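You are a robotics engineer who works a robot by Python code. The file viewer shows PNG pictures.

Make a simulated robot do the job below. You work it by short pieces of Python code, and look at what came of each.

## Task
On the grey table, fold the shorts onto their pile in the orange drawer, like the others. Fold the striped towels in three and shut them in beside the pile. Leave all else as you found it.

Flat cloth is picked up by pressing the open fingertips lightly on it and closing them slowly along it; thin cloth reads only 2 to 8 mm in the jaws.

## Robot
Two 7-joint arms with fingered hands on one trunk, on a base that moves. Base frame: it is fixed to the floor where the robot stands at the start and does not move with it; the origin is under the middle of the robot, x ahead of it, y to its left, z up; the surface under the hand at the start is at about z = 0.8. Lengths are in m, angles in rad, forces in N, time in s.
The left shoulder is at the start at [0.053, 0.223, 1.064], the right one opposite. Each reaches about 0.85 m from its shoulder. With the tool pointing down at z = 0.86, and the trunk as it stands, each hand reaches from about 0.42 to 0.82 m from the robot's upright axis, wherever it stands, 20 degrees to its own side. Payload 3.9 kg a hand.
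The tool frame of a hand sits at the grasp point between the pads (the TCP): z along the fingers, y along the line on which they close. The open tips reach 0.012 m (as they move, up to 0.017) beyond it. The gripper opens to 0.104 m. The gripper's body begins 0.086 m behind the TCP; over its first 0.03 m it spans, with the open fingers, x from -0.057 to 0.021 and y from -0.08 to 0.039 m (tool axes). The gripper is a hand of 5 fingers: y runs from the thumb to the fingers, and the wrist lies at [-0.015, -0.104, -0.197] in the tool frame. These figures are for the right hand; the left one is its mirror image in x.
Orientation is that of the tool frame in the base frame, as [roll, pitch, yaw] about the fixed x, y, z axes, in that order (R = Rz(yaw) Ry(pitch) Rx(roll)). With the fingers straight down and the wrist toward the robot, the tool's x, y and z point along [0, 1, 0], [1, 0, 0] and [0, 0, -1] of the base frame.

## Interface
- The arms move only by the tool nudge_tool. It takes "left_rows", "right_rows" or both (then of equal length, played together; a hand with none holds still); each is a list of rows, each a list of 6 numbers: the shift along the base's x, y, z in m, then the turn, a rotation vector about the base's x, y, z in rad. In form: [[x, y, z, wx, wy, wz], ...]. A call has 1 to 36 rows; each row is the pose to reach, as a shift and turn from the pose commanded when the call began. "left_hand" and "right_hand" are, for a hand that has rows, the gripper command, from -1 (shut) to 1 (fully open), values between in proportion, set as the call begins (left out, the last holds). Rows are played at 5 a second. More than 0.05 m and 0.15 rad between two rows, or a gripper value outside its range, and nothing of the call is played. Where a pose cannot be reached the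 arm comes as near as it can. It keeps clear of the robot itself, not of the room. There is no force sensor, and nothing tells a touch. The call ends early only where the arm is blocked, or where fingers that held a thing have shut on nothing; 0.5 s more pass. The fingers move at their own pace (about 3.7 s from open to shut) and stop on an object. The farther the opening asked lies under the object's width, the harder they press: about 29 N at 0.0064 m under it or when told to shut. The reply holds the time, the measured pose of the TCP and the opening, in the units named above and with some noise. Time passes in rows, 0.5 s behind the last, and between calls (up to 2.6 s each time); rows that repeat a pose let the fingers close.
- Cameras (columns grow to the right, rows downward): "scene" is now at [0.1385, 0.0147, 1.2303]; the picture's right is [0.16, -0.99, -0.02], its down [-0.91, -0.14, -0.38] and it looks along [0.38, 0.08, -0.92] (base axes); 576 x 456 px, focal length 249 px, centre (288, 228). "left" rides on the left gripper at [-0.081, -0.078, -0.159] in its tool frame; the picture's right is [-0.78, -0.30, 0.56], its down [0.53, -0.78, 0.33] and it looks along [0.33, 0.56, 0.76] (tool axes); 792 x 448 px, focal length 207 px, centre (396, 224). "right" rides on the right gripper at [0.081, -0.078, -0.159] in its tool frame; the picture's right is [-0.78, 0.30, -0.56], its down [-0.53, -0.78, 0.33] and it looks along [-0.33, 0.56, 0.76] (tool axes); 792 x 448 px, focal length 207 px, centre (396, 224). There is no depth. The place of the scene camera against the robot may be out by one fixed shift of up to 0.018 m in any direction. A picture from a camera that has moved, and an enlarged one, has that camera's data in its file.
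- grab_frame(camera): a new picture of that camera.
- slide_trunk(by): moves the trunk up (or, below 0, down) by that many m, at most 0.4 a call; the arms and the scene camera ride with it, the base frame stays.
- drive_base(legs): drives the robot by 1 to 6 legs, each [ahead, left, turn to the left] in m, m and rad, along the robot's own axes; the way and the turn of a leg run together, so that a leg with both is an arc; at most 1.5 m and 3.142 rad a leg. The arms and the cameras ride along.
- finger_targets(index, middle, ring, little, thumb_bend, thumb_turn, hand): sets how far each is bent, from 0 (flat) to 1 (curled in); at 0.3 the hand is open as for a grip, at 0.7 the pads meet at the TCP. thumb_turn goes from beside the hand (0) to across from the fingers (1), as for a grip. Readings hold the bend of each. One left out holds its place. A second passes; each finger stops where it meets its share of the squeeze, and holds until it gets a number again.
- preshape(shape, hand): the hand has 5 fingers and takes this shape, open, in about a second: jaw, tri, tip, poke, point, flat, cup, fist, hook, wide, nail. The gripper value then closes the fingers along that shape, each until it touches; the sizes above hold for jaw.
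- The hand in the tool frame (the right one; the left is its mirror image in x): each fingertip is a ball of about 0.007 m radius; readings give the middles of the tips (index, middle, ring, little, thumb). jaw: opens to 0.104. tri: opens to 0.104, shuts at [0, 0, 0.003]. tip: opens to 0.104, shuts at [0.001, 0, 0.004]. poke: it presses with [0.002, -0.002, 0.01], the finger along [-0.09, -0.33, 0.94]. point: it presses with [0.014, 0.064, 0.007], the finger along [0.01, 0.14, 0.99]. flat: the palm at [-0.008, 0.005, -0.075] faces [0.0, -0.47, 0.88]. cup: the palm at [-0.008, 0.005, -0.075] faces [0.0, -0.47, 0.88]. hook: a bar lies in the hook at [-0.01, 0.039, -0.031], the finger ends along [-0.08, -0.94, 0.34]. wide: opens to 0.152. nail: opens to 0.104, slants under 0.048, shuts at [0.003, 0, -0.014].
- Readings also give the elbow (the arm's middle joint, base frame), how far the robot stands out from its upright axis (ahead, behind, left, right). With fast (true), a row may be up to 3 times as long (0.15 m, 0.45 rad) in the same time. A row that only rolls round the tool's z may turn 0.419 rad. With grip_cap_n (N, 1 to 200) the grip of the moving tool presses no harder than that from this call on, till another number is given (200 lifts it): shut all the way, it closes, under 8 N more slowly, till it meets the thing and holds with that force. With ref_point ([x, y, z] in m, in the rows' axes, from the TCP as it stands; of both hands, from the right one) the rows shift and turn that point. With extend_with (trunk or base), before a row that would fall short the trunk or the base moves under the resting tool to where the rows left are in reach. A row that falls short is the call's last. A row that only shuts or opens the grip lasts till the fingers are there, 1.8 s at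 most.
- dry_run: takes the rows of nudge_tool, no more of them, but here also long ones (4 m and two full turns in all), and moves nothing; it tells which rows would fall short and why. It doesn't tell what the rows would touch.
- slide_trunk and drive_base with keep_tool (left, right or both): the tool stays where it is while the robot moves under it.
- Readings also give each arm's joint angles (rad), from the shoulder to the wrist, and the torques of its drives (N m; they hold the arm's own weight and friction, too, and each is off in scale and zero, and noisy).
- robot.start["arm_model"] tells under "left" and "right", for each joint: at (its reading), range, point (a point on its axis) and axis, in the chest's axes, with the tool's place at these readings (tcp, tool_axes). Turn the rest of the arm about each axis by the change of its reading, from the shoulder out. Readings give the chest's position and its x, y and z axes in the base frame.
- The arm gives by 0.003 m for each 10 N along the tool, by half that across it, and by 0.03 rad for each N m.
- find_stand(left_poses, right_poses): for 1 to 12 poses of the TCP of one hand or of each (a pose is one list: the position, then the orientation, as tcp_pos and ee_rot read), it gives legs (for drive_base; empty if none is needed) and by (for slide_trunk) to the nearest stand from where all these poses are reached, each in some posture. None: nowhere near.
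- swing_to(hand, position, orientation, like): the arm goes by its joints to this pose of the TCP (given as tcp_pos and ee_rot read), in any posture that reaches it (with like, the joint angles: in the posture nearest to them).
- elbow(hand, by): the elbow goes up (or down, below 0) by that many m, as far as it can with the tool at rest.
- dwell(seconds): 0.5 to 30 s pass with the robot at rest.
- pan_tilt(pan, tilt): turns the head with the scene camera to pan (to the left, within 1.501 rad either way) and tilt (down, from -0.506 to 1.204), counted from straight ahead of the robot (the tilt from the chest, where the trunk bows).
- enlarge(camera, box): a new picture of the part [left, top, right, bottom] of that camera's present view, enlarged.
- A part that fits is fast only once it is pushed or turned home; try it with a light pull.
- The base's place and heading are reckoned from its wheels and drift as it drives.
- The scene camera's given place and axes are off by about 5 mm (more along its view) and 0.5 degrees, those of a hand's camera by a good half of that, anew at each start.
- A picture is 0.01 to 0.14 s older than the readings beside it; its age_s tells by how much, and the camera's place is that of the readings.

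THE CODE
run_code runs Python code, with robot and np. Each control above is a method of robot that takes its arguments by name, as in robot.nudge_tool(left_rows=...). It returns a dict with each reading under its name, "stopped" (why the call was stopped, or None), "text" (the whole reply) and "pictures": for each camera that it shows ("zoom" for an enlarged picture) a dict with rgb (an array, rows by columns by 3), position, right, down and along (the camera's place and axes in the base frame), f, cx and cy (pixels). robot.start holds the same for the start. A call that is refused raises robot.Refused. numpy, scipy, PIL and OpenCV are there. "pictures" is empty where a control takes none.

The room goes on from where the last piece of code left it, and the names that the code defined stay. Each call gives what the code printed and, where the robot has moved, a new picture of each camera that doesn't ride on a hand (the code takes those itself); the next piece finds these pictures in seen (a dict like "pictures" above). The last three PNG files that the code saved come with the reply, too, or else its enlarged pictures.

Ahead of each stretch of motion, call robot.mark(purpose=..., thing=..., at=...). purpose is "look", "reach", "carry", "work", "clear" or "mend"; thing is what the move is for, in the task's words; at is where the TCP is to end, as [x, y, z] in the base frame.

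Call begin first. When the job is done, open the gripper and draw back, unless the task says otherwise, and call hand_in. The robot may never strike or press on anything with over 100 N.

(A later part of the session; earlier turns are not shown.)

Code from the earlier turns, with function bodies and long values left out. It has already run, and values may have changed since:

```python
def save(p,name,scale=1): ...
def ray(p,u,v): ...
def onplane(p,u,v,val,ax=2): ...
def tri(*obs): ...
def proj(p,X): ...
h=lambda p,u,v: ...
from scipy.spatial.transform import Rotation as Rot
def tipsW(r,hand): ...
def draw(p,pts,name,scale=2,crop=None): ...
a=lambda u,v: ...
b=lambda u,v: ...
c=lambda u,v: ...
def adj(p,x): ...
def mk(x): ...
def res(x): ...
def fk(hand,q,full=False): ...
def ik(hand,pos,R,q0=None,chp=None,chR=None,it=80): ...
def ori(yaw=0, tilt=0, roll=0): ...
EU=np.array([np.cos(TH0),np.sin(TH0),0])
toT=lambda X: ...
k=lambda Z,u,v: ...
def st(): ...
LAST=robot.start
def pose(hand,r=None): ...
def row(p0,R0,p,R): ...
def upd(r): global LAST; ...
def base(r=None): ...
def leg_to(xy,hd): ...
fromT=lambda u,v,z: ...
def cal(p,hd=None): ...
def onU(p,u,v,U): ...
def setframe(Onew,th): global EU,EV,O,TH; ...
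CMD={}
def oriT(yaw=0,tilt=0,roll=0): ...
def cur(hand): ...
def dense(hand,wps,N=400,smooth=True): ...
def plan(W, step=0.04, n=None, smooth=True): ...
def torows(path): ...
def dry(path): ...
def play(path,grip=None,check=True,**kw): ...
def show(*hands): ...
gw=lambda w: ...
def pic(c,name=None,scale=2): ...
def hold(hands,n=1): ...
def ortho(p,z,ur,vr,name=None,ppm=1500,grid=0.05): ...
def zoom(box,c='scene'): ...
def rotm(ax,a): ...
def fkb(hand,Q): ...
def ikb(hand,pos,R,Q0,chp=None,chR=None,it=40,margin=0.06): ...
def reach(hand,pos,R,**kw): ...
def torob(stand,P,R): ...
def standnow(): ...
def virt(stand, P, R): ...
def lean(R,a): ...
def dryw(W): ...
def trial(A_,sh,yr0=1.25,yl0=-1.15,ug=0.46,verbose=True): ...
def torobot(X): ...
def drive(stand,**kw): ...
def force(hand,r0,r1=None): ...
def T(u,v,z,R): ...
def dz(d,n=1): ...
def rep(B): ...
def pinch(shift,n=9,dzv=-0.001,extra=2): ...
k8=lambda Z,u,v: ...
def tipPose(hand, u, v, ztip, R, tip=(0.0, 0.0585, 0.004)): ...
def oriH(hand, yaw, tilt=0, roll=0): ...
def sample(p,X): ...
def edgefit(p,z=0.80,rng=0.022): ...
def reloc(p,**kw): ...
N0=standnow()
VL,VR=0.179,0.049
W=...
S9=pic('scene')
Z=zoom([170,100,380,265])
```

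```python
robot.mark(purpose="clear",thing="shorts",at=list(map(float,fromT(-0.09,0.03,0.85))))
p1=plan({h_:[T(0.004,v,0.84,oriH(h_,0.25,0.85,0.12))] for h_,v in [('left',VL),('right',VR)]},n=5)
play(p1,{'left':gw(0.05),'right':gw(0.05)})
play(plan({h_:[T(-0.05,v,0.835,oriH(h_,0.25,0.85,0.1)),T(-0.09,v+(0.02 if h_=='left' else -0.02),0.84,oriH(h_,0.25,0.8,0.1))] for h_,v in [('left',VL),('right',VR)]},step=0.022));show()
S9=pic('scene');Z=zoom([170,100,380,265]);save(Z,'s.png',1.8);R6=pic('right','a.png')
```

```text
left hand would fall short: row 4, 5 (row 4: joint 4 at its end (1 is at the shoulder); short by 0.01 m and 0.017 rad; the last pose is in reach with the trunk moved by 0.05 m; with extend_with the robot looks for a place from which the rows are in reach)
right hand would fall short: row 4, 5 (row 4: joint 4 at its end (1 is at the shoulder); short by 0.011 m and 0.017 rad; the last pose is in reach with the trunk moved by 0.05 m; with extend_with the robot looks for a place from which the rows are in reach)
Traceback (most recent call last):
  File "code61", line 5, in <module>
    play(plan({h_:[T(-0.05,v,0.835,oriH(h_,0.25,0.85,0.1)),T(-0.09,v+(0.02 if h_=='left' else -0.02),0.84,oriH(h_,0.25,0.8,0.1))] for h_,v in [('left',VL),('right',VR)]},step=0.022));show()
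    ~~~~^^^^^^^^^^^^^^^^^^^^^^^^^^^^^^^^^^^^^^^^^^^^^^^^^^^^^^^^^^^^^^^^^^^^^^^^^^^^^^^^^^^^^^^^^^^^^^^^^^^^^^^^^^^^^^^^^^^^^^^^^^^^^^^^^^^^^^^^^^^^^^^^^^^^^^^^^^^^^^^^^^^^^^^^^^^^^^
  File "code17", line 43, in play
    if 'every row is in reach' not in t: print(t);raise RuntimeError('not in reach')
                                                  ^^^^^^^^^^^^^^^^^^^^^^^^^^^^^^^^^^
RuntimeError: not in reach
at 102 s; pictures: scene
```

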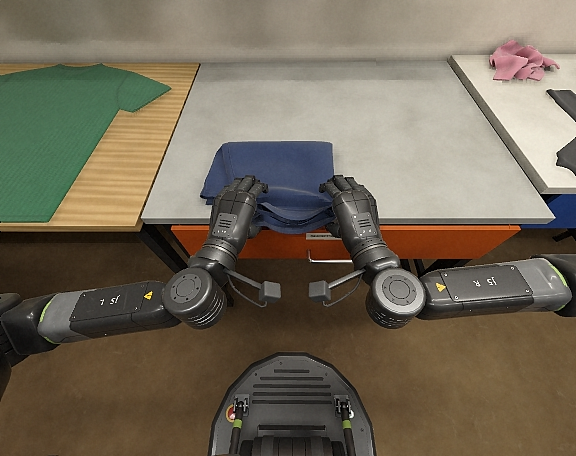

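```python
N0=standnow();print(N0)
def drive2(legs):
    r=upd(robot.drive_base(legs=[[float(a_) for a_ in l] for l in legs]));CMD.clear()
    for h_ in ('left','right'): CMD[h_]=pose(h_)
    print('stand',standnow());return r
drive2([[-0.085,0,0],[-0.585-(N0[0]-0.085),-(N0[1]-0.0),-N0[2]]])
upd(robot.pan_tilt(pan=0.0,tilt=0.7))
S9=pic('scene');edgefit(S9);Z=zoom([130,110,340,275]);save(Z,'s.png',1.8);L6=pic('left','a.png');show()
```

```text
[-0.4567  0.1097  0.0055]
stand [-0.584   0.0052 -0.0025]
front n 33 du 0.0040 slope -0.0053 left 19 0.0014 right 19 -0.0041
left T [-0.1233  0.0684  0.8419] err [-0.0001  0.      0.    ] rot [0. 0. 0.] w 0.0507 tq [8.92, 2.86, 4.97, 5.03, -1.29, 0.17, 0.04]
right T [-0.1234 -0.0617  0.8414] err [0.     0.     0.0001] rot [0. 0. 0.] w 0.0503 tq [9.93, 2.95, 5.14, 3.67, -1.18, -0.07, -0.01]
at 106 s; pictures: scene, s.png, a.png
```

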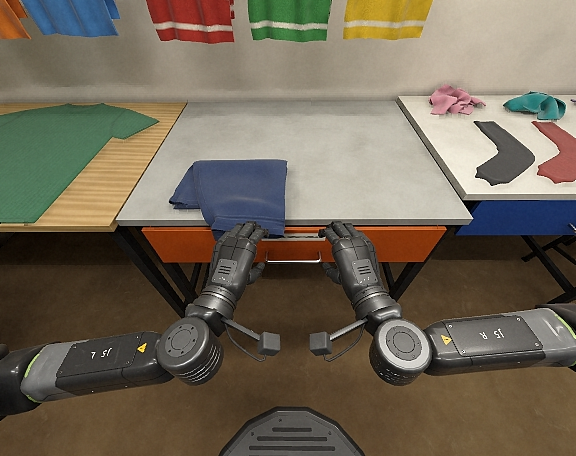

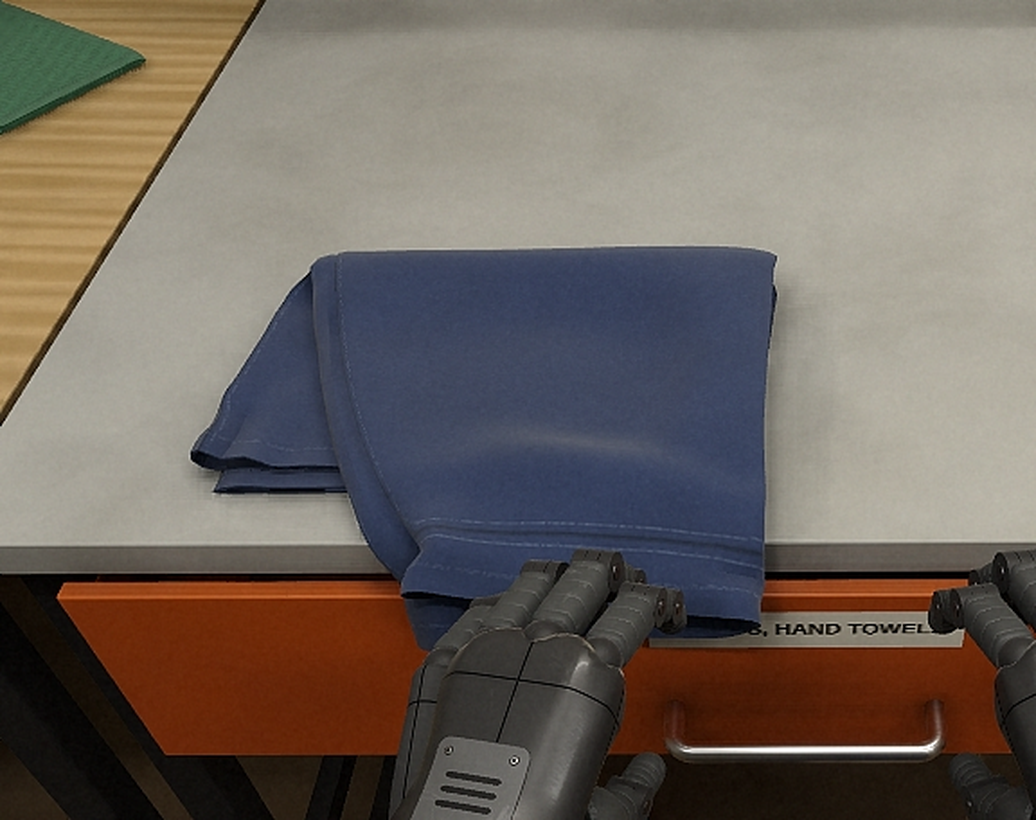

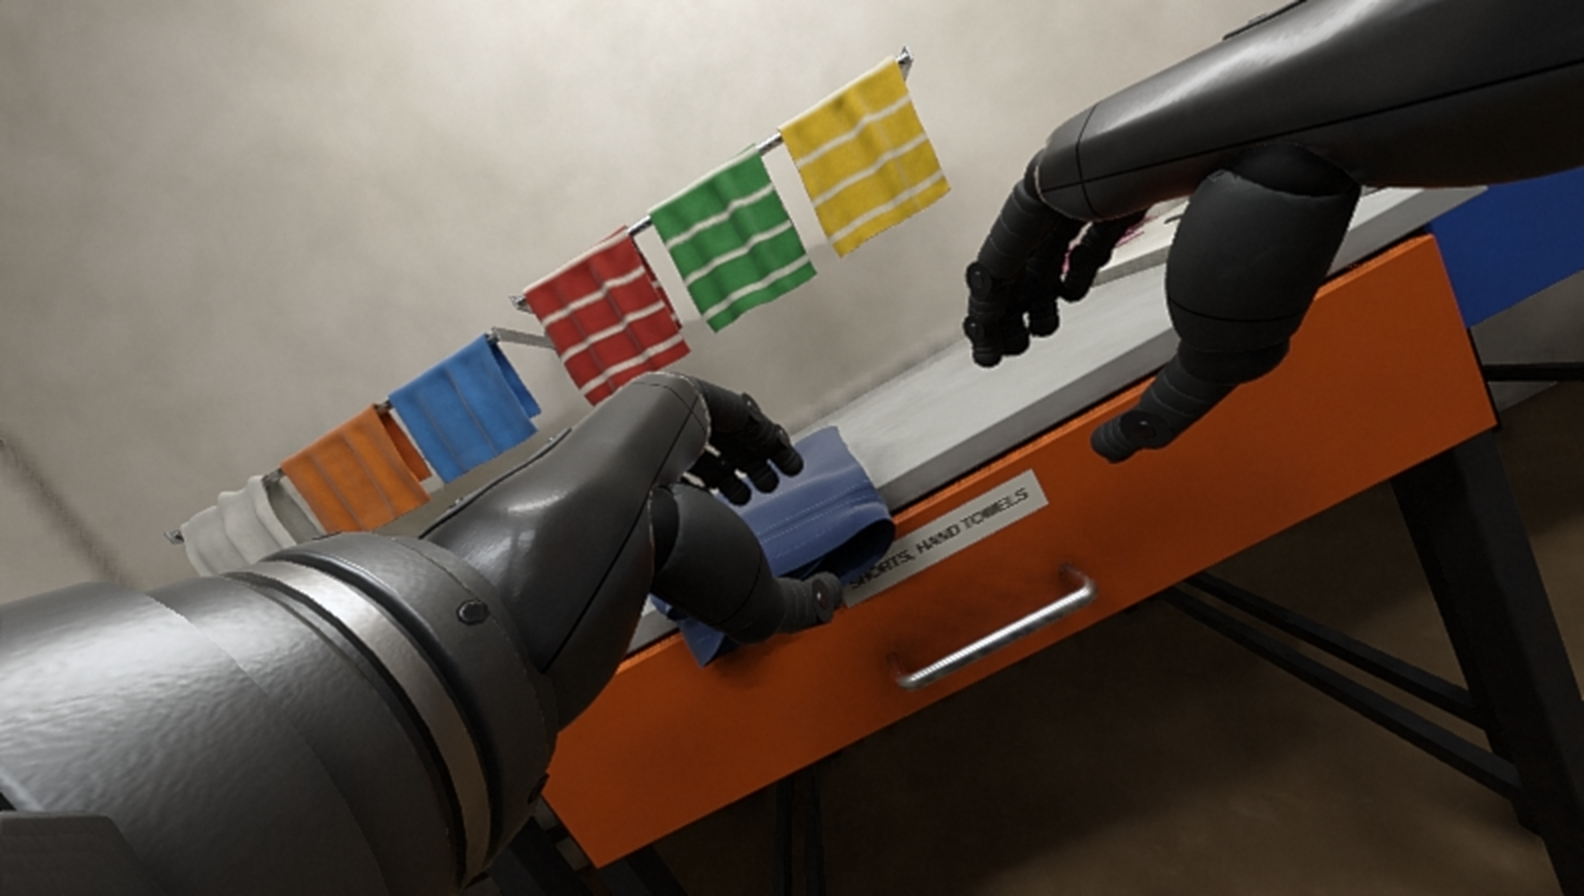

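```python
setframe(fromT(0.004,0.001,0),TH+0.003)
k8=lambda Z,u,v:(Z,u/1.8,v/1.8)
X,e=tri(k8(Z,676,708),h(L6,898,664));print(toT(X),e)
X,e=tri(k8(Z,935,706),h(L6,1068,574));print(toT(X),e)
print(toT(onplane(*k8(Z,805,753),0.675)))
RH=oriT(0,1.25)
```

```text
[-0.0034  0.0754  0.6621] [0.0008, 0.0008]
[-0.0076 -0.0758  0.6692] [0.0, 0.0]
[-0.0437  0.0007  0.675 ]
at 106 s; pictures: none, as the robot has not moved
```

```python
robot.mark(purpose="reach",thing="orange drawer handle",at=list(map(float,fromT(-0.039,0.015,0.673))))
path=plan({'right':[T(-0.125,-0.03,0.77,ori(0.12,1.0,0.06)),T(-0.105,0.013,0.69,ori(0,1.25)),T(-0.039,0.015,0.673,ori(0,1.25))],
           'left':[T(-0.11,0.12,0.87,oriH('left',0.25,0.6,0.1)),T(-0.07,0.16,0.895,oriH('left',0.2,0.4,0.1)),T(-0.04,0.17,0.90,oriH('left',0.2,0.3,0.1))]},step=0.032)
play(path,{'right':gw(0.05),'left':gw(0.075)});show()
play(hold(['right'],3),{'right':-1},check=False);show('right');print(LAST['right_fingertips'])
pic('right','a.png');print(LAST['right_joint angles'])
for D in (0.33,0.38,0.42): print(D,dry(plan({'right':[(fromT(-0.025-D,0.015,0.673),RH)]},step=0.02)))
```

```text
left T [-0.0398  0.1704  0.9   ] err [ 0.0003  0.0003 -0.    ] rot [-0.002 -0.001  0.004] w 0.0725 tq [11.8, 2.33, 7.12, 1.79, -1.0, 0.61, 0.09]
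right T [-0.0393  0.0148  0.6728] err [-0.0004 -0.0001 -0.0002] rot [ 0.002  0.003 -0.003] w 0.0503 tq [11.4, -1.3, 3.88, 2.82, -0.97, -0.72, -0.04]
right T [-0.038   0.0145  0.6703] err [ 0.0009 -0.0006 -0.0027] rot [-0.011  0.007 -0.002] w 0.0 tq [13.74, -3.06, 4.04, 4.95, -2.06, -1.41, 0.5]
[[0.0066, 0.0039, 0.0016], [-0.0102, 0.0, 0.0024], [-0.027, 0.0043, 0.0011], [-0.0427, 0.0089, -0.0101], [0.0007, -0.0051, 0.0024]]
[0.827, 0.124, -1.761, 1.126, -1.194, -1.541, 2.159]
0.33 every row is in reach
0.38 every row is in reach
0.42 every row is in reach
at 111 s; pictures: scene, a.png
```

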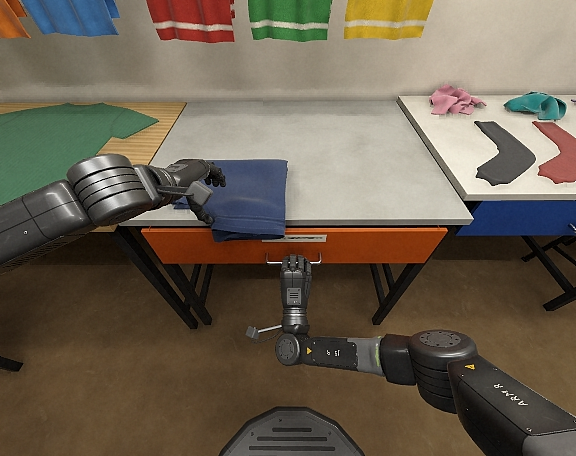

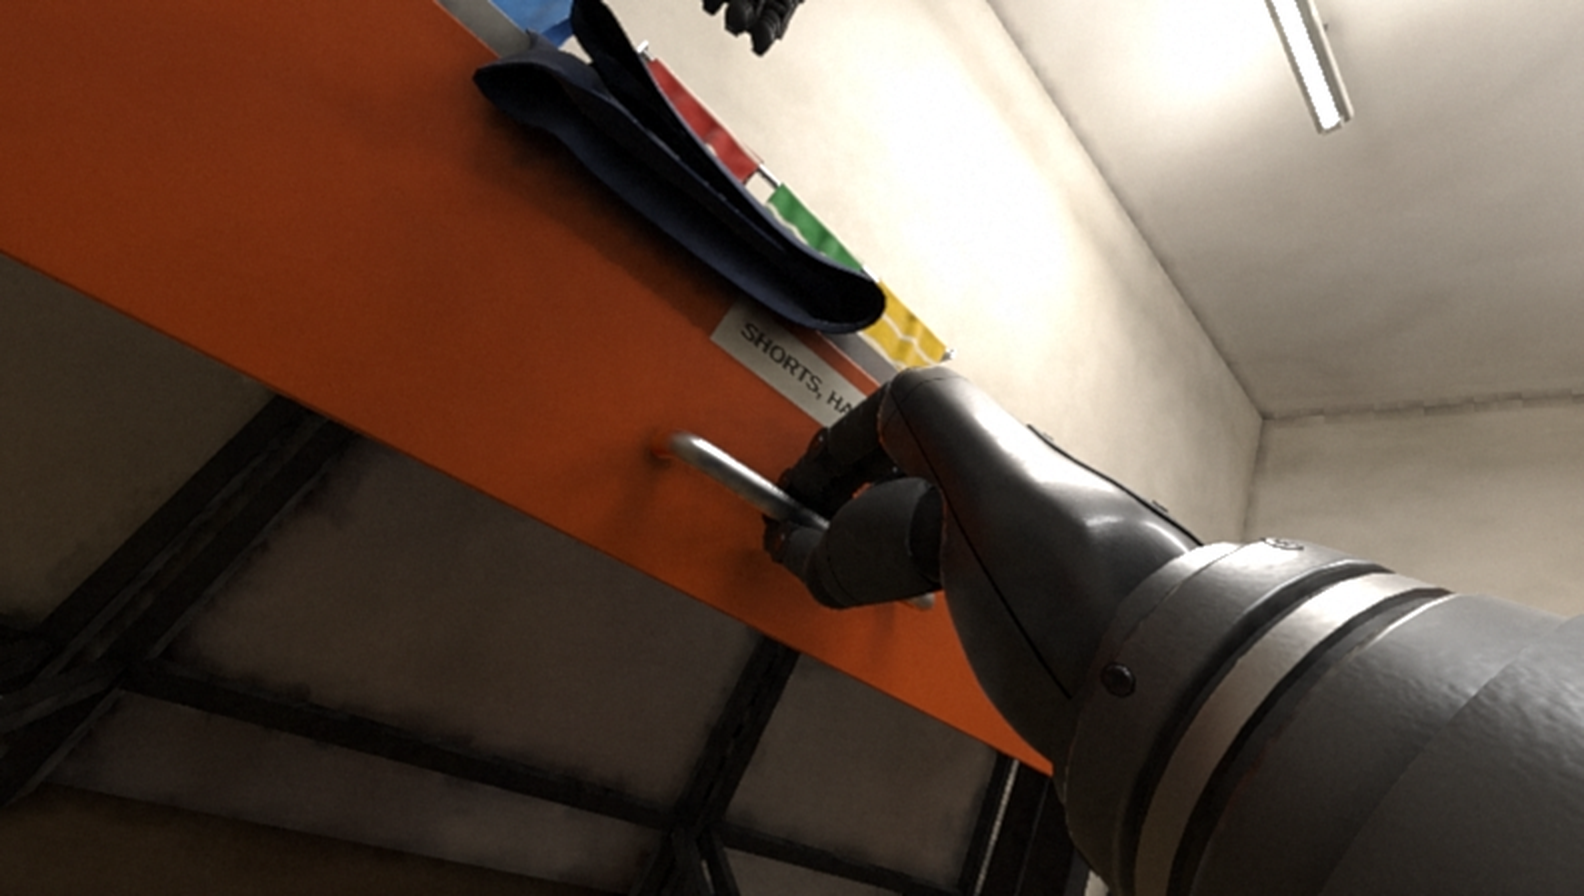

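```python
robot.mark(purpose="work",thing="orange drawer",at=list(map(float,fromT(-0.41,0.015,0.671))))
p=[(fromT(u,0.015,0.671),RH) for u in (-0.05,-0.065,-0.085,-0.11)]+[(fromT(u,0.015,0.671),RH) for u in np.linspace(-0.135,-0.335,9)]
play({'right':p});show('right');B0=LAST
e0=(pose('right')[0]-cur('right')[0])@EU
for u in (-0.35,-0.365,-0.38,-0.395,-0.41):
    r=play({'right':[(fromT(u+0.007,0.015,0.671),RH),(fromT(u,0.015,0.671),RH)]},check=False)
    e=(pose('right')[0]-cur('right')[0])@EU-e0
    print(u,round(e,4),force('right',B0),LAST['right_grip_width'],np.array(LAST['right_fingertips'])[:,1])
    if e>0.002 or r['stopped'] or force('right',B0)[0]>9 or LAST['right_grip_width']>0.003:break
S10=pic('scene','s.png');pic('right','a.png')
```

```text
right T [-0.3345  0.0143  0.6705] err [ 0.0004 -0.0007 -0.0005] rot [-0.008  0.004 -0.003] w 0.0 tq [0.36, -4.34, -0.56, 6.42, -2.08, -0.05, 0.51]
-0.35 0.0006 [ 2.  -0.3 -0.1] 0.0 [ 0.0021 -0.0014  0.0029  0.0099 -0.0059]
-0.365 0.0007 [2.6 0.1 0.7] 0.0 [ 0.0021 -0.0014  0.0028  0.0105 -0.0059]
-0.38 0.0005 [5.8 0.2 0.9] 0.0 [ 0.0021 -0.0014  0.0022  0.0105 -0.0054]
-0.395 0.0009 [5.1 0.5 0.7] 0.0 [ 0.0021 -0.002   0.0022  0.0097 -0.0054]
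-0.41 0.0107 [25.1  5.9 -1.5] 0.0 [ 0.0038 -0.0004  0.0046  0.0124 -0.0033]
at 119 s; pictures: scene, s.png, a.png
```

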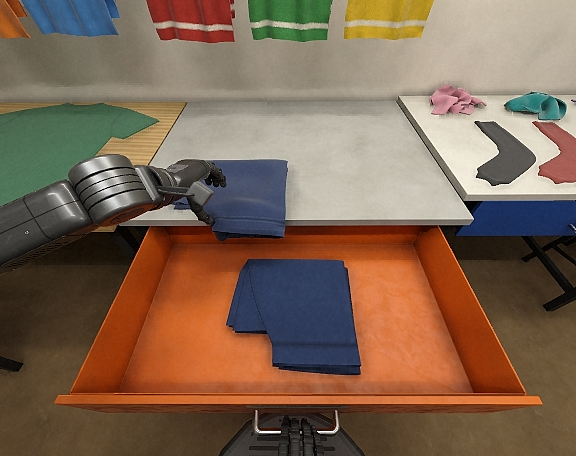

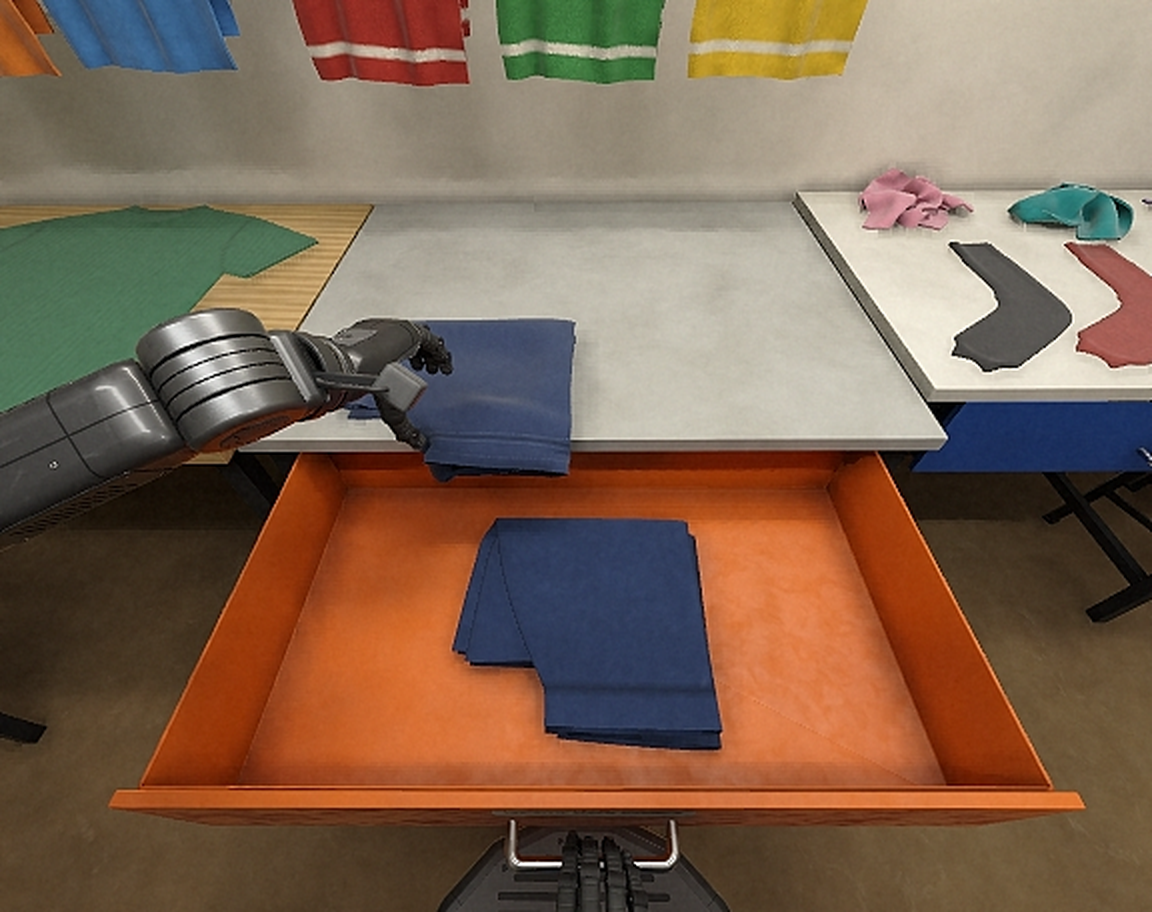

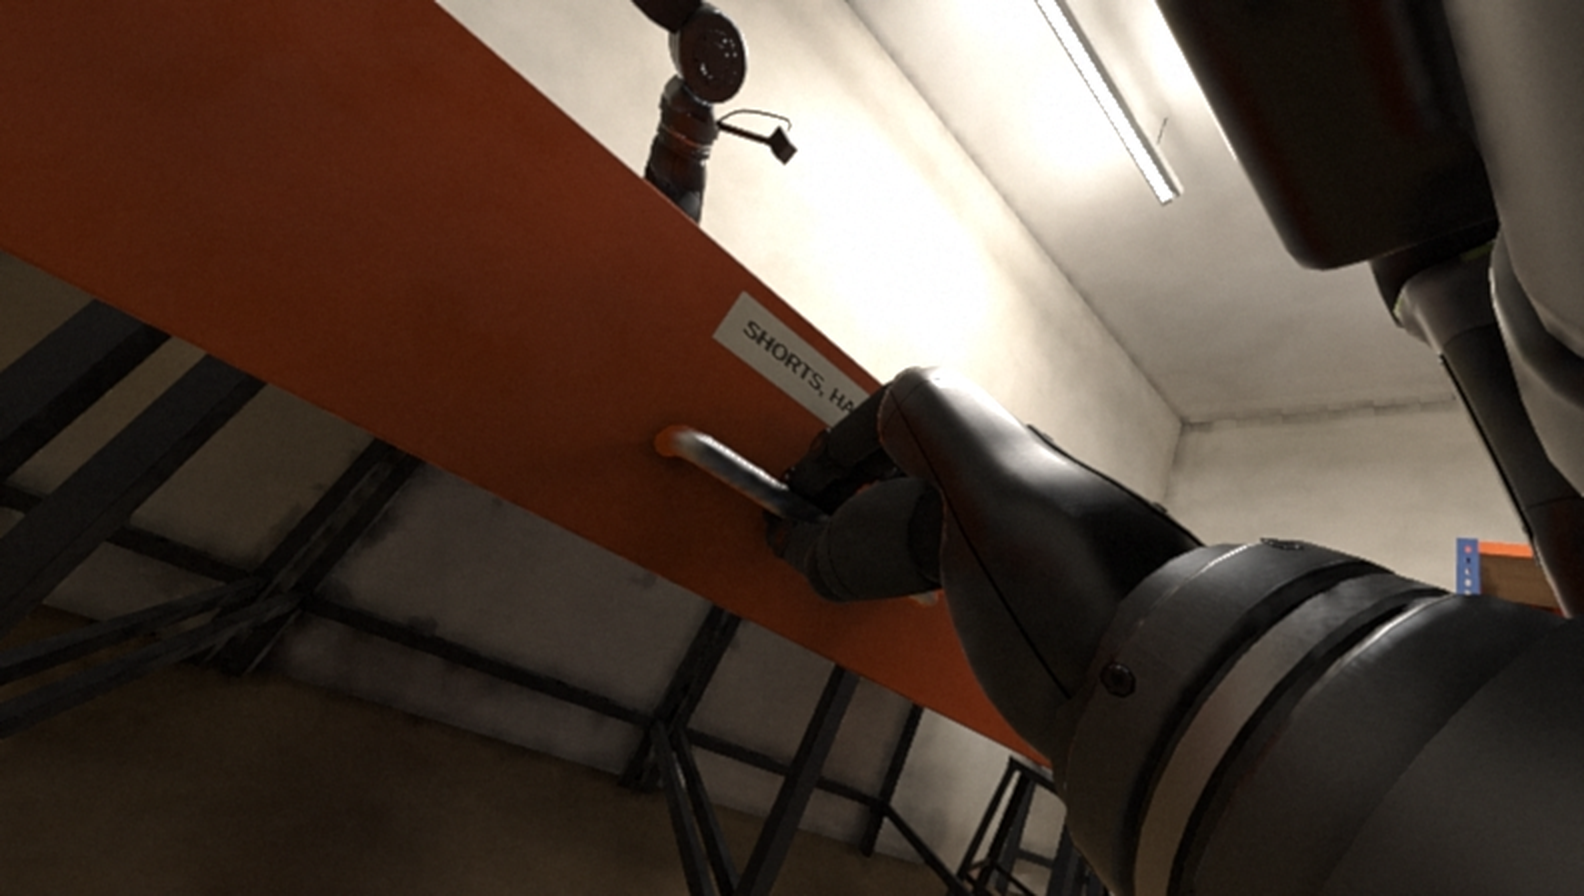

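```python
robot.mark(purpose="clear",thing="orange drawer handle",at=list(map(float,fromT(-0.42,-0.2,0.69))))
play({'right':[(fromT(-0.398,0.015,0.671),RH)]*3},{'right':gw(0.06)},check=False);show('right')
S10=pic('scene');edgefit(S10)
Zp=zoom([200,235,390,385]);ortho(Zp,0.655,(-0.37,0.07),(-0.25,0.25),'a.png',2000)
for n,o in dict(backL=(346,488),backR=(830,486),frontL=(238,785),frontR=(946,783)).items(): print(n,toT(onplane(S10,o[0]/2,o[1]/2,0.64)))
for n,o in dict(fTL=(109,807),fTR=(1085,808),inL=(141,787),inR=(1051,786)).items(): print(n,toT(onplane(S10,o[0]/2,o[1]/2,0.774)))
print(standnow())
L10=pic('left','b.png')
Wr=[T(-0.42,-0.08,0.675,ori(0,1.25)),T(-0.425,-0.27,0.70,ori(0.15,1.2)),T(-0.42,-0.36,0.82,ori(0.3,1.0)),T(-0.30,-0.32,0.88,ori(0.4,0.6)),T(-0.12,-0.13,0.90,oriH('right',0.3,0.3,0.1))]
print(dry(plan({'right':Wr})))
```

```text
right T [-0.3998  0.0156  0.6715] err [-0.0016  0.0008  0.0005] rot [-0.001  0.003 -0.   ] w 0.0445 tq [-1.47, -1.27, -0.17, 5.75, -1.21, -0.58, -0.03]
front n 30 du -0.0001 slope -0.0025 left 8 0.0001 right 19 -0.0056
backL [0.0462 0.3739 0.64  ]
backR [ 0.0485 -0.3812  0.64  ]
frontL [-0.3439  0.3685  0.64  ]
frontR [-0.3431 -0.3705  0.64  ]
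fTL [-0.377   0.3882  0.774 ]
fTR [-0.3786 -0.3891  0.774 ]
inL [-0.3636  0.3703  0.774 ]
inR [-0.3639 -0.3713  0.774 ]
[-0.5881  0.006  -0.0055]
right hand would fall short: row 15, 16, 17, 18, 19, 20, 21, 22 (row 15: joint 4 at its end (1 is at the shoulder); short by 0.034 m and 0.087 rad; another posture of the arm reaches the last pose; with extend_with the robot looks for a place from which the rows are in reach)
at 120 s; pictures: scene, a.png, b.png
```

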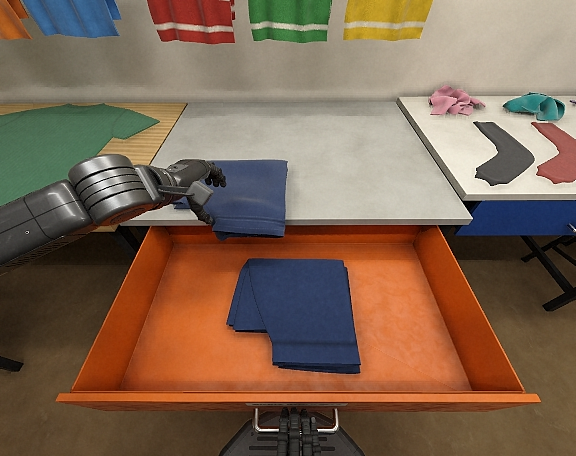

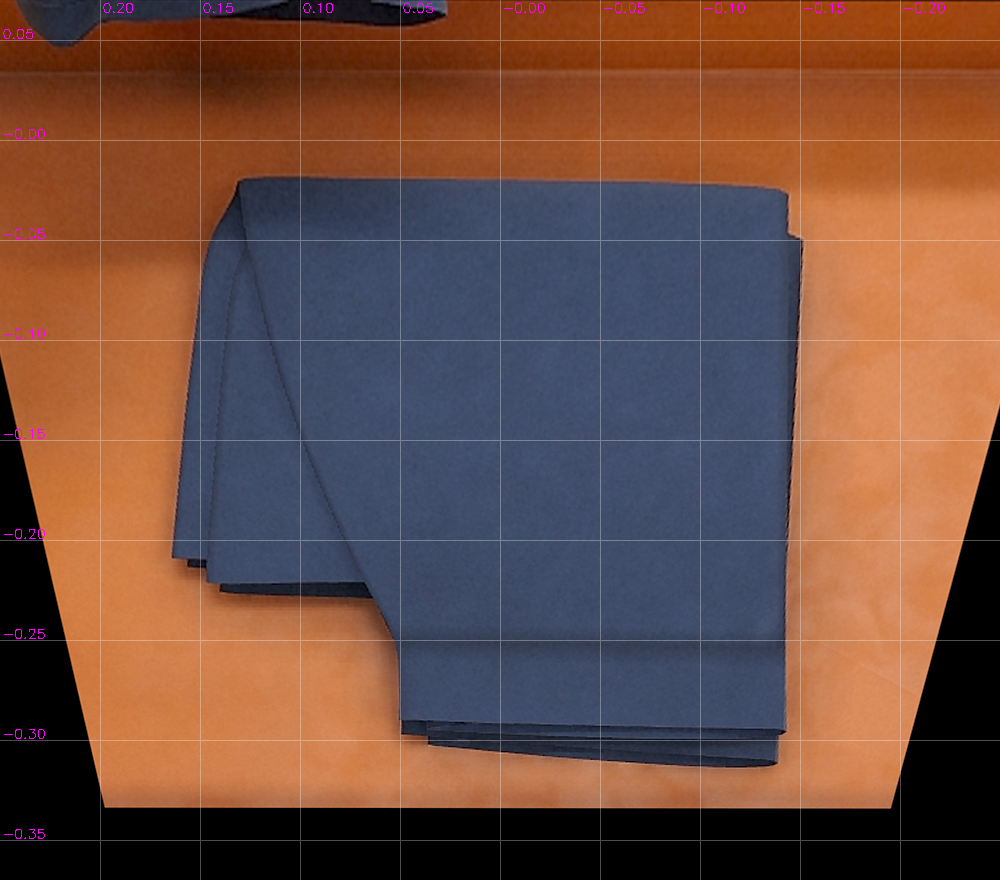

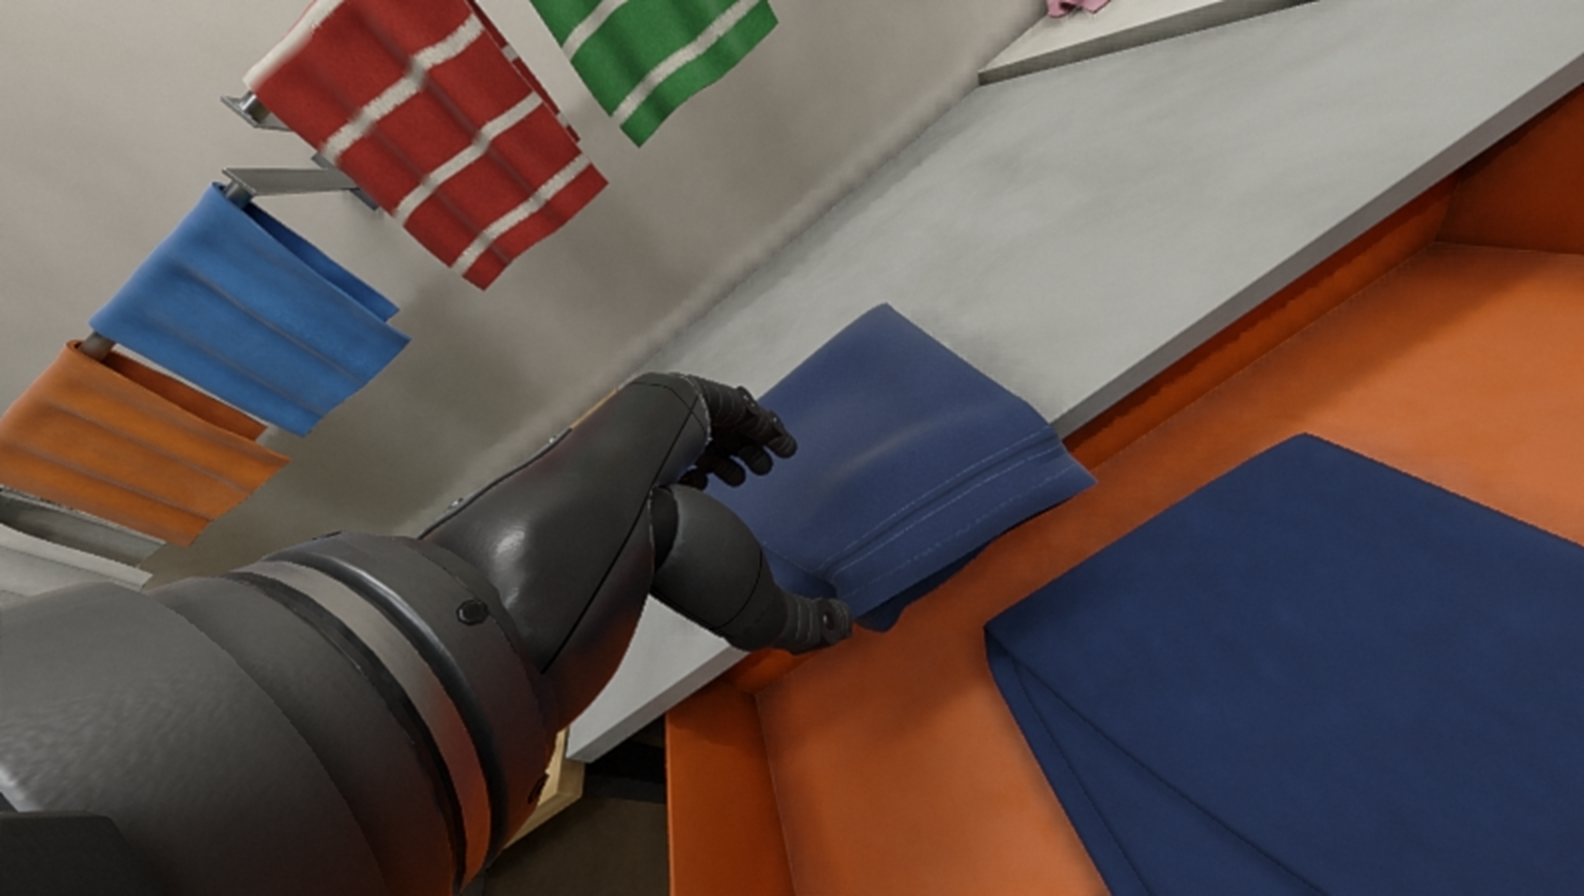

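```python
for n,o1,o2 in [('pileBL',(497,519),(985,626)),('pileBR',(687,521),(1305,433)),('floorL',(346,488),(753,692)),('floorR',(830,486),(1437,241)),('foldR',(575,321),(887,303))]:
    X,e=tri(h(S10,*o1),h(L10,*o2));print(n,toT(X),e)
play(plan({'right':[T(-0.432,0.005,0.673,ori(0,1.25))]},step=0.018))
def sync():
    CMD.clear()
    for h_ in ('left','right'): CMD[h_]=pose(h_)
r=upd(robot.slide_trunk(by=0.16));sync();show()
print(r['chest position'],torobot(r['chest position']),r['chest axes'],r['stands out'],r['trunk travel left (down, up)'],torobot(r['right_elbow']),r['right_joint angles'])
pic('scene','s.png');pic('right','a.png')
```

```text
pileBL [-0.0228  0.1298  0.6555] [0.0004, 0.0004]
pileBR [-0.0288 -0.1434  0.6586] [0.0001, 0.0001]
floorL [0.0622 0.385  0.6182] [0.0014, 0.0014]
floorR [ 0.0599 -0.3908  0.6241] [0.0008, 0.0008]
foldR [0.2186 0.0158 0.824 ] [0.002, 0.002]
left T [-0.0409  0.1704  0.9602] err [0. 0. 0.] rot [0. 0. 0.] w 0.0725 tq [13.24, 2.48, 7.74, 1.89, -0.76, 0.52, 0.04]
right T [-0.431   0.0052  0.7346] err [0. 0. 0.] rot [0. 0. 0.] w 0.0589 tq [-0.53, -0.91, 0.16, 5.33, -1.08, -0.15, -0.05]
[-0.2154, 0.3463, 1.133] [-0.0094  0.0002  1.133 ] [[0.9839, -0.1624, -0.0746], [0.1627, 0.9867, -0.0012], [0.0738, -0.011, 0.9972]] [0.61, 0.4, 0.55, 0.35] [-0.248, 0.143] [ 0.0335 -0.2818  0.808 ] [0.101, 0.236, -1.904, 1.494, -1.861, -1.981, 1.773]
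at 124 s; pictures: scene, s.png, a.png
```

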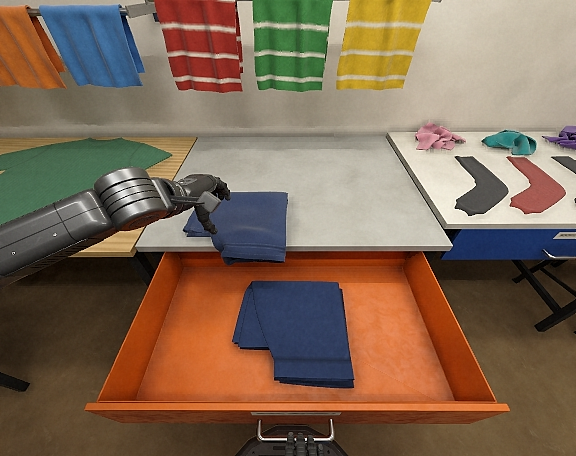

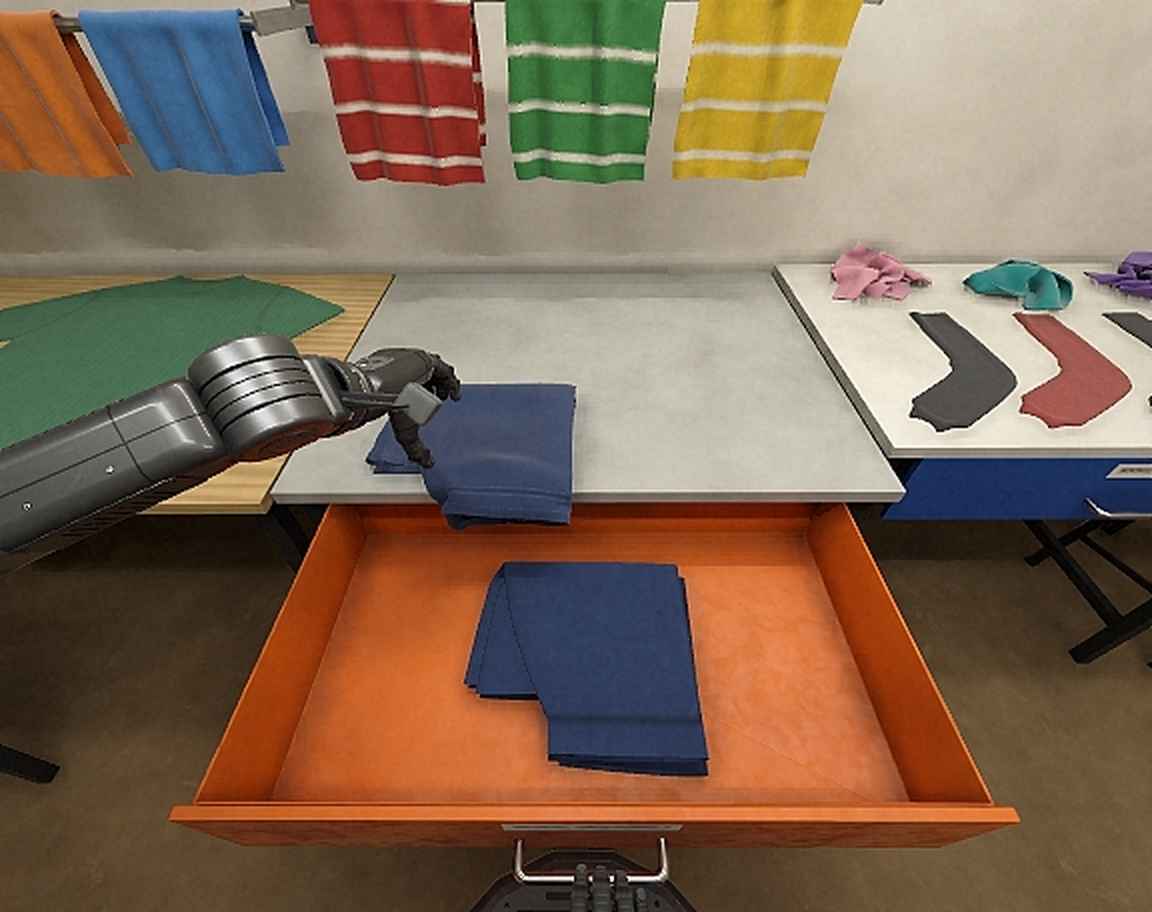

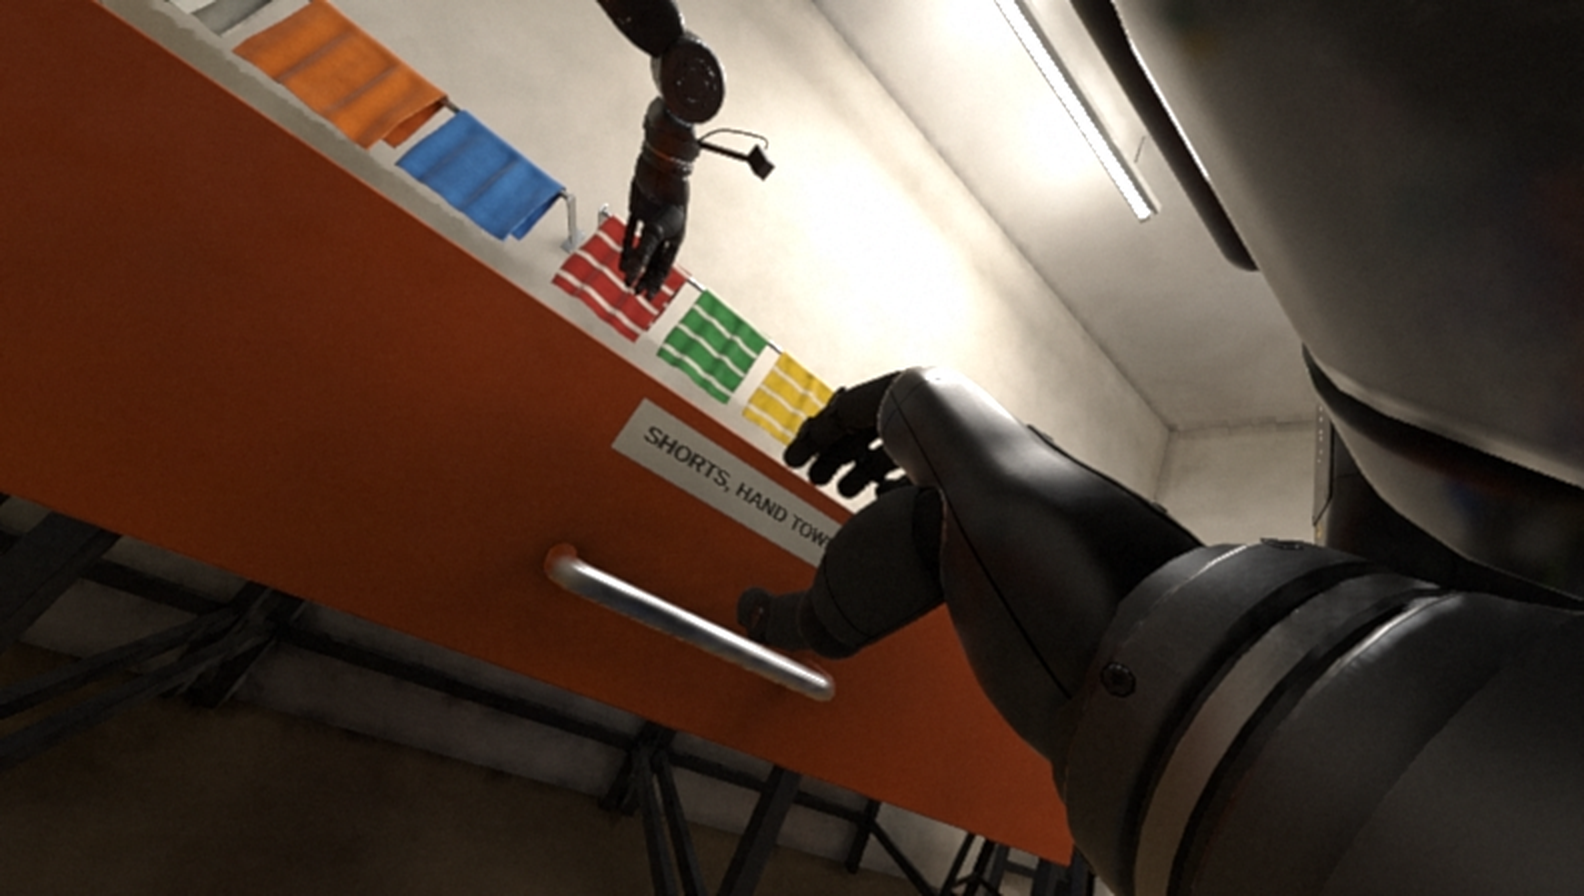

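```python
print(r['text'][:300]);print(r['stopped'])
cands={'a':[T(-0.42,-0.06,0.79,ori(0.1,1.2)),T(-0.37,-0.11,0.84,ori(0.2,1.1)),T(-0.25,-0.11,0.88,ori(0.3,0.8)),T(-0.1,-0.08,0.91,oriH('right',0.3,0.3,0.1))],
'b':[T(-0.42,0.0,0.79,ori(0.3,1.25)),T(-0.36,0.0,0.85,ori(0.5,1.15)),T(-0.25,-0.02,0.89,ori(0.5,0.85)),T(-0.1,-0.06,0.91,oriH('right',0.3,0.3,0.1))],
'c':[T(-0.42,-0.04,0.79,ori(0.1,1.35)),T(-0.36,-0.06,0.86,ori(0.2,1.35)),T(-0.25,-0.06,0.91,ori(0.3,1.0)),T(-0.1,-0.06,0.92,oriH('right',0.3,0.3,0.1))]}
def bodypts(hand,p,R):
    s=1 if hand=='right' else -1
    pts={'wrist':([-0.015*s,-0.104,-0.197],0.06),'cam':([0.081*s,-0.078,-0.159],0.03),'thumb':([0,-0.04,0.003],0.008),'thumbbase':([0,-0.05,-0.07],0.022),'heel':([-0.018*s,-0.055,-0.13],0.04)}
    return {k_:(toT(p+R@np.array(v[0])),v[1]) for k_,v in pts.items()}
def wallclear(hand,path):
    out={}
    for p,R in path:
        for k_,(X,r_) in bodypts(hand,p,R).items():
            du=max(-0.379-X[0],X[0]+0.36,0);dz_=max(X[2]-0.775,0);d=np.hypot(du,dz_)-r_
            out[k_]=round(min(out.get(k_,9),d),3)
    return out
for n,W in cands.items():
    p=plan({'right':W});print(n,dry(p),wallclear('right',p['right']))
```

```text
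time: 123.5
left_tcp_pos: [0.3602, 0.4188, 0.9602]
left_ee_rot: [2.838, 0.102, 1.211]
left_grip_width: 0.0725
left_shape: jaw
left_bend: [0.41, 0.42, 0.41, 0.42, 0.43, 0.99]
left_fingertips: [[-0.0063, 0.0451, 0.0039], [0.0103, 0.0437, 0.0028], [0.0276, 0.045, 0.0], [0.0419, 0.0452, -0.0139], [0.000
None
a right hand would fall short: row 1, 2, 3, 4, 5, 6, 7, 8, 9, 10, 11, 12 (row 1: the arm would meet the robot's body; short by 0.04 m and 0.052 rad; another posture of the arm reaches the last pose; with extend_with the robot looks for a place from which the rows are in reach) {'wrist': np.float64(0.12), 'cam': np.float64(0.135), 'thumb': np.float64(0.019), 'thumbbase': np.float64(0.066), 'heel': np.float64(0.095)}
b right hand would fall short: row 1, 2, 3, 4, 5, 6, 7, 8, 9, 10, 11, 12 (row 1: the arm would meet the robot's body; short by 0.023 m and 0.122 rad; another posture of the arm reaches the last pose; with extend_with the robot looks for a place from which the rows are in reach) {'wrist': np.float64(0.105), 'cam': np.float64(0.139), 'thumb': np.float64(0.02), 'thumbbase': np.float64(0.059), 'heel': np.float64(0.083)}
c right hand would fall short: row 1, 2, 3, 4, 5, 6, 7, 8, 9, 10, 11, 12, 13 (row 1: the arm would meet the robot's body; short by 0.039 m and 0.07 rad; another posture of the arm reaches the last pose; with extend_with the robot looks for a place from which the rows are in reach) {'wrist': np.float64(0.108), 'cam': np.float64(0.129), 'thumb': np.float64(0.02), 'thumbbase': np.float64(0.059), 'heel': np.float64(0.085)}
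at 124 s; pictures: scene
```

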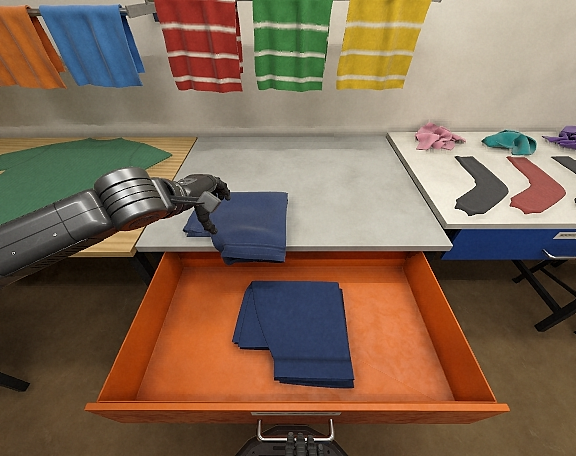

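```python
print(r['text'][-500:])
end=T(-0.1,-0.1,0.91,oriH('right',0.3,0.3,0.1))
cands={'a':[T(-0.425,-0.2,0.735,ori(0.1,1.25)),T(-0.42,-0.25,0.82,ori(0.1,1.3)),T(-0.33,-0.25,0.86,ori(0.1,1.25)),T(-0.2,-0.2,0.89,ori(0.2,0.9)),end],
'b':[T(-0.425,-0.14,0.735,ori(0.4,1.25)),T(-0.42,-0.17,0.82,ori(0.6,1.3)),T(-0.33,-0.17,0.86,ori(0.6,1.2)),T(-0.2,-0.15,0.89,ori(0.5,0.8)),end],
'c':[T(-0.425,-0.1,0.735,ori(0.6,1.3)),T(-0.425,-0.12,0.82,ori(0.9,1.3)),T(-0.33,-0.12,0.86,ori(0.9,1.1)),T(-0.2,-0.12,0.89,ori(0.6,0.7)),end],
'd':[T(-0.425,-0.2,0.735,ori(0.4,1.2)),T(-0.425,-0.25,0.82,ori(0.8,1.0)),T(-0.33,-0.25,0.86,ori(0.9,0.8)),T(-0.2,-0.17,0.89,ori(0.6,0.5)),end]}
for n,W in cands.items():
    p=plan({'right':W});print(n,len(p['right']),dry(p),wallclear('right',p['right']))
```

```text
16, 5.33, -1.08, -0.15, -0.05]
right_elbow: [-0.22, 0.061, 0.808]
right hand out of reach, approached as far as the arm can: row 1 (row 1: the arm would meet the robot's body; short by 0.099 m and 0.0 rad)
trunk travel left (down, up): [-0.248, 0.143]
robot x, y, heading: [-0.2062, 0.3445, -0.167]
stands out: [0.61, 0.4, 0.55, 0.35]
chest position: [-0.2154, 0.3463, 1.133]
chest axes: [[0.9839, -0.1624, -0.0746], [0.1627, 0.9867, -0.0012], [0.0738, -0.011, 0.9972]]
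head pan, tilt: [0.002, 0.702]
a 20 every row is in reach {'wrist': np.float64(0.084), 'cam': np.float64(0.1), 'thumb': np.float64(0.027), 'thumbbase': np.float64(0.046), 'heel': np.float64(0.07)}
b 18 every row is in reach {'wrist': np.float64(0.074), 'cam': np.float64(0.114), 'thumb': np.float64(0.025), 'thumbbase': np.float64(0.046), 'heel': np.float64(0.063)}
c 18 every row is in reach {'wrist': np.float64(0.053), 'cam': np.float64(0.12), 'thumb': np.float64(0.028), 'thumbbase': np.float64(0.049), 'heel': np.float64(0.059)}
d 21 every row is in reach {'wrist': np.float64(0.105), 'cam': np.float64(0.154), 'thumb': np.float64(0.035), 'thumbbase': np.float64(0.071), 'heel': np.float64(0.092)}
at 124 s; pictures: scene
```

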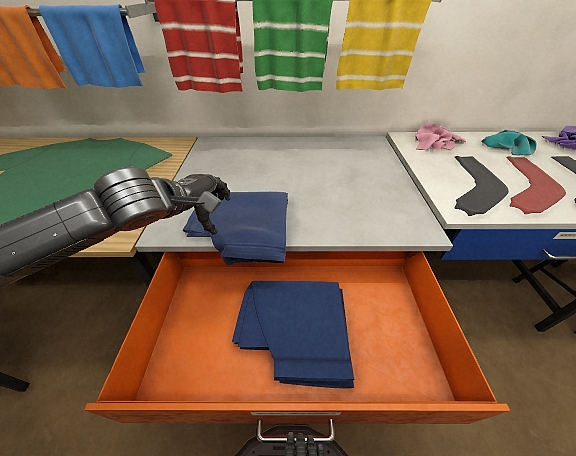

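```python
robot.mark(purpose="reach",thing="shorts",at=list(map(float,fromT(0.2,0.05,0.812))))
p=plan({'right':cands['d']},step=0.042)['right']
play({'right':p[:12]},{'right':gw(0.075)});show('right');print(toT(np.array(LAST['right_elbow'])),LAST['right_joint angles'])
R11=pic('right','a.png')
def chest():
    b=base();Rz=Rot.from_euler('z',-b[2]).as_matrix();return torobot(LAST['chest position']),Rz@np.array(LAST['chest axes']).T
def simq(hand,path):
    chp=np.array(LAST['chest position']);chR=np.array(LAST['chest axes']).T;q=np.array([LAST[hand+'_joint angles']]);out=[]
    for p_,R_ in path:
        q,e,P=ikb(hand,[p_],[R_],q,chp,chR,it=15,margin=0.02);out.append((toT(P[0,3]),toT(P[0,5]),q[0].copy(),e[0]))
    return out
for o in simq('right',p[12:]): print(o[0].round(3),o[1].round(3),round(o[3],4))
```

```text
right T [-0.3659 -0.2544  0.8503] err [-0.0004 -0.0007  0.0004] rot [ 0.001 -0.    -0.003] w 0.0725 tq [1.64, 12.15, 2.07, 3.0, -0.12, -1.17, -0.02]
[-0.564  -0.5438  1.172 ] [0.251, 1.763, -1.494, 2.215, -2.321, -1.016, 2.998]
[-0.507 -0.537  1.2  ] [-0.45  -0.426  0.924] 0.0
[-0.509 -0.536  1.207] [-0.428 -0.404  0.946] 0.0
[-0.519 -0.54   1.193] [-0.405 -0.374  0.967] 0.0
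[-0.532 -0.547  1.146] [-0.381 -0.339  0.986] 0.0
[-0.471 -0.535  1.161] [-0.356 -0.302  1.005] 0.0
[-0.408 -0.504  1.198] [-0.33  -0.27   1.022] 0.0
[-0.366 -0.468  1.224] [-0.302 -0.239  1.037] 0.0
[-0.335 -0.43   1.247] [-0.272 -0.208  1.051] 0.0
[-0.315 -0.395  1.262] [-0.242 -0.176  1.065] 0.0
at 127 s; pictures: scene, a.png
```

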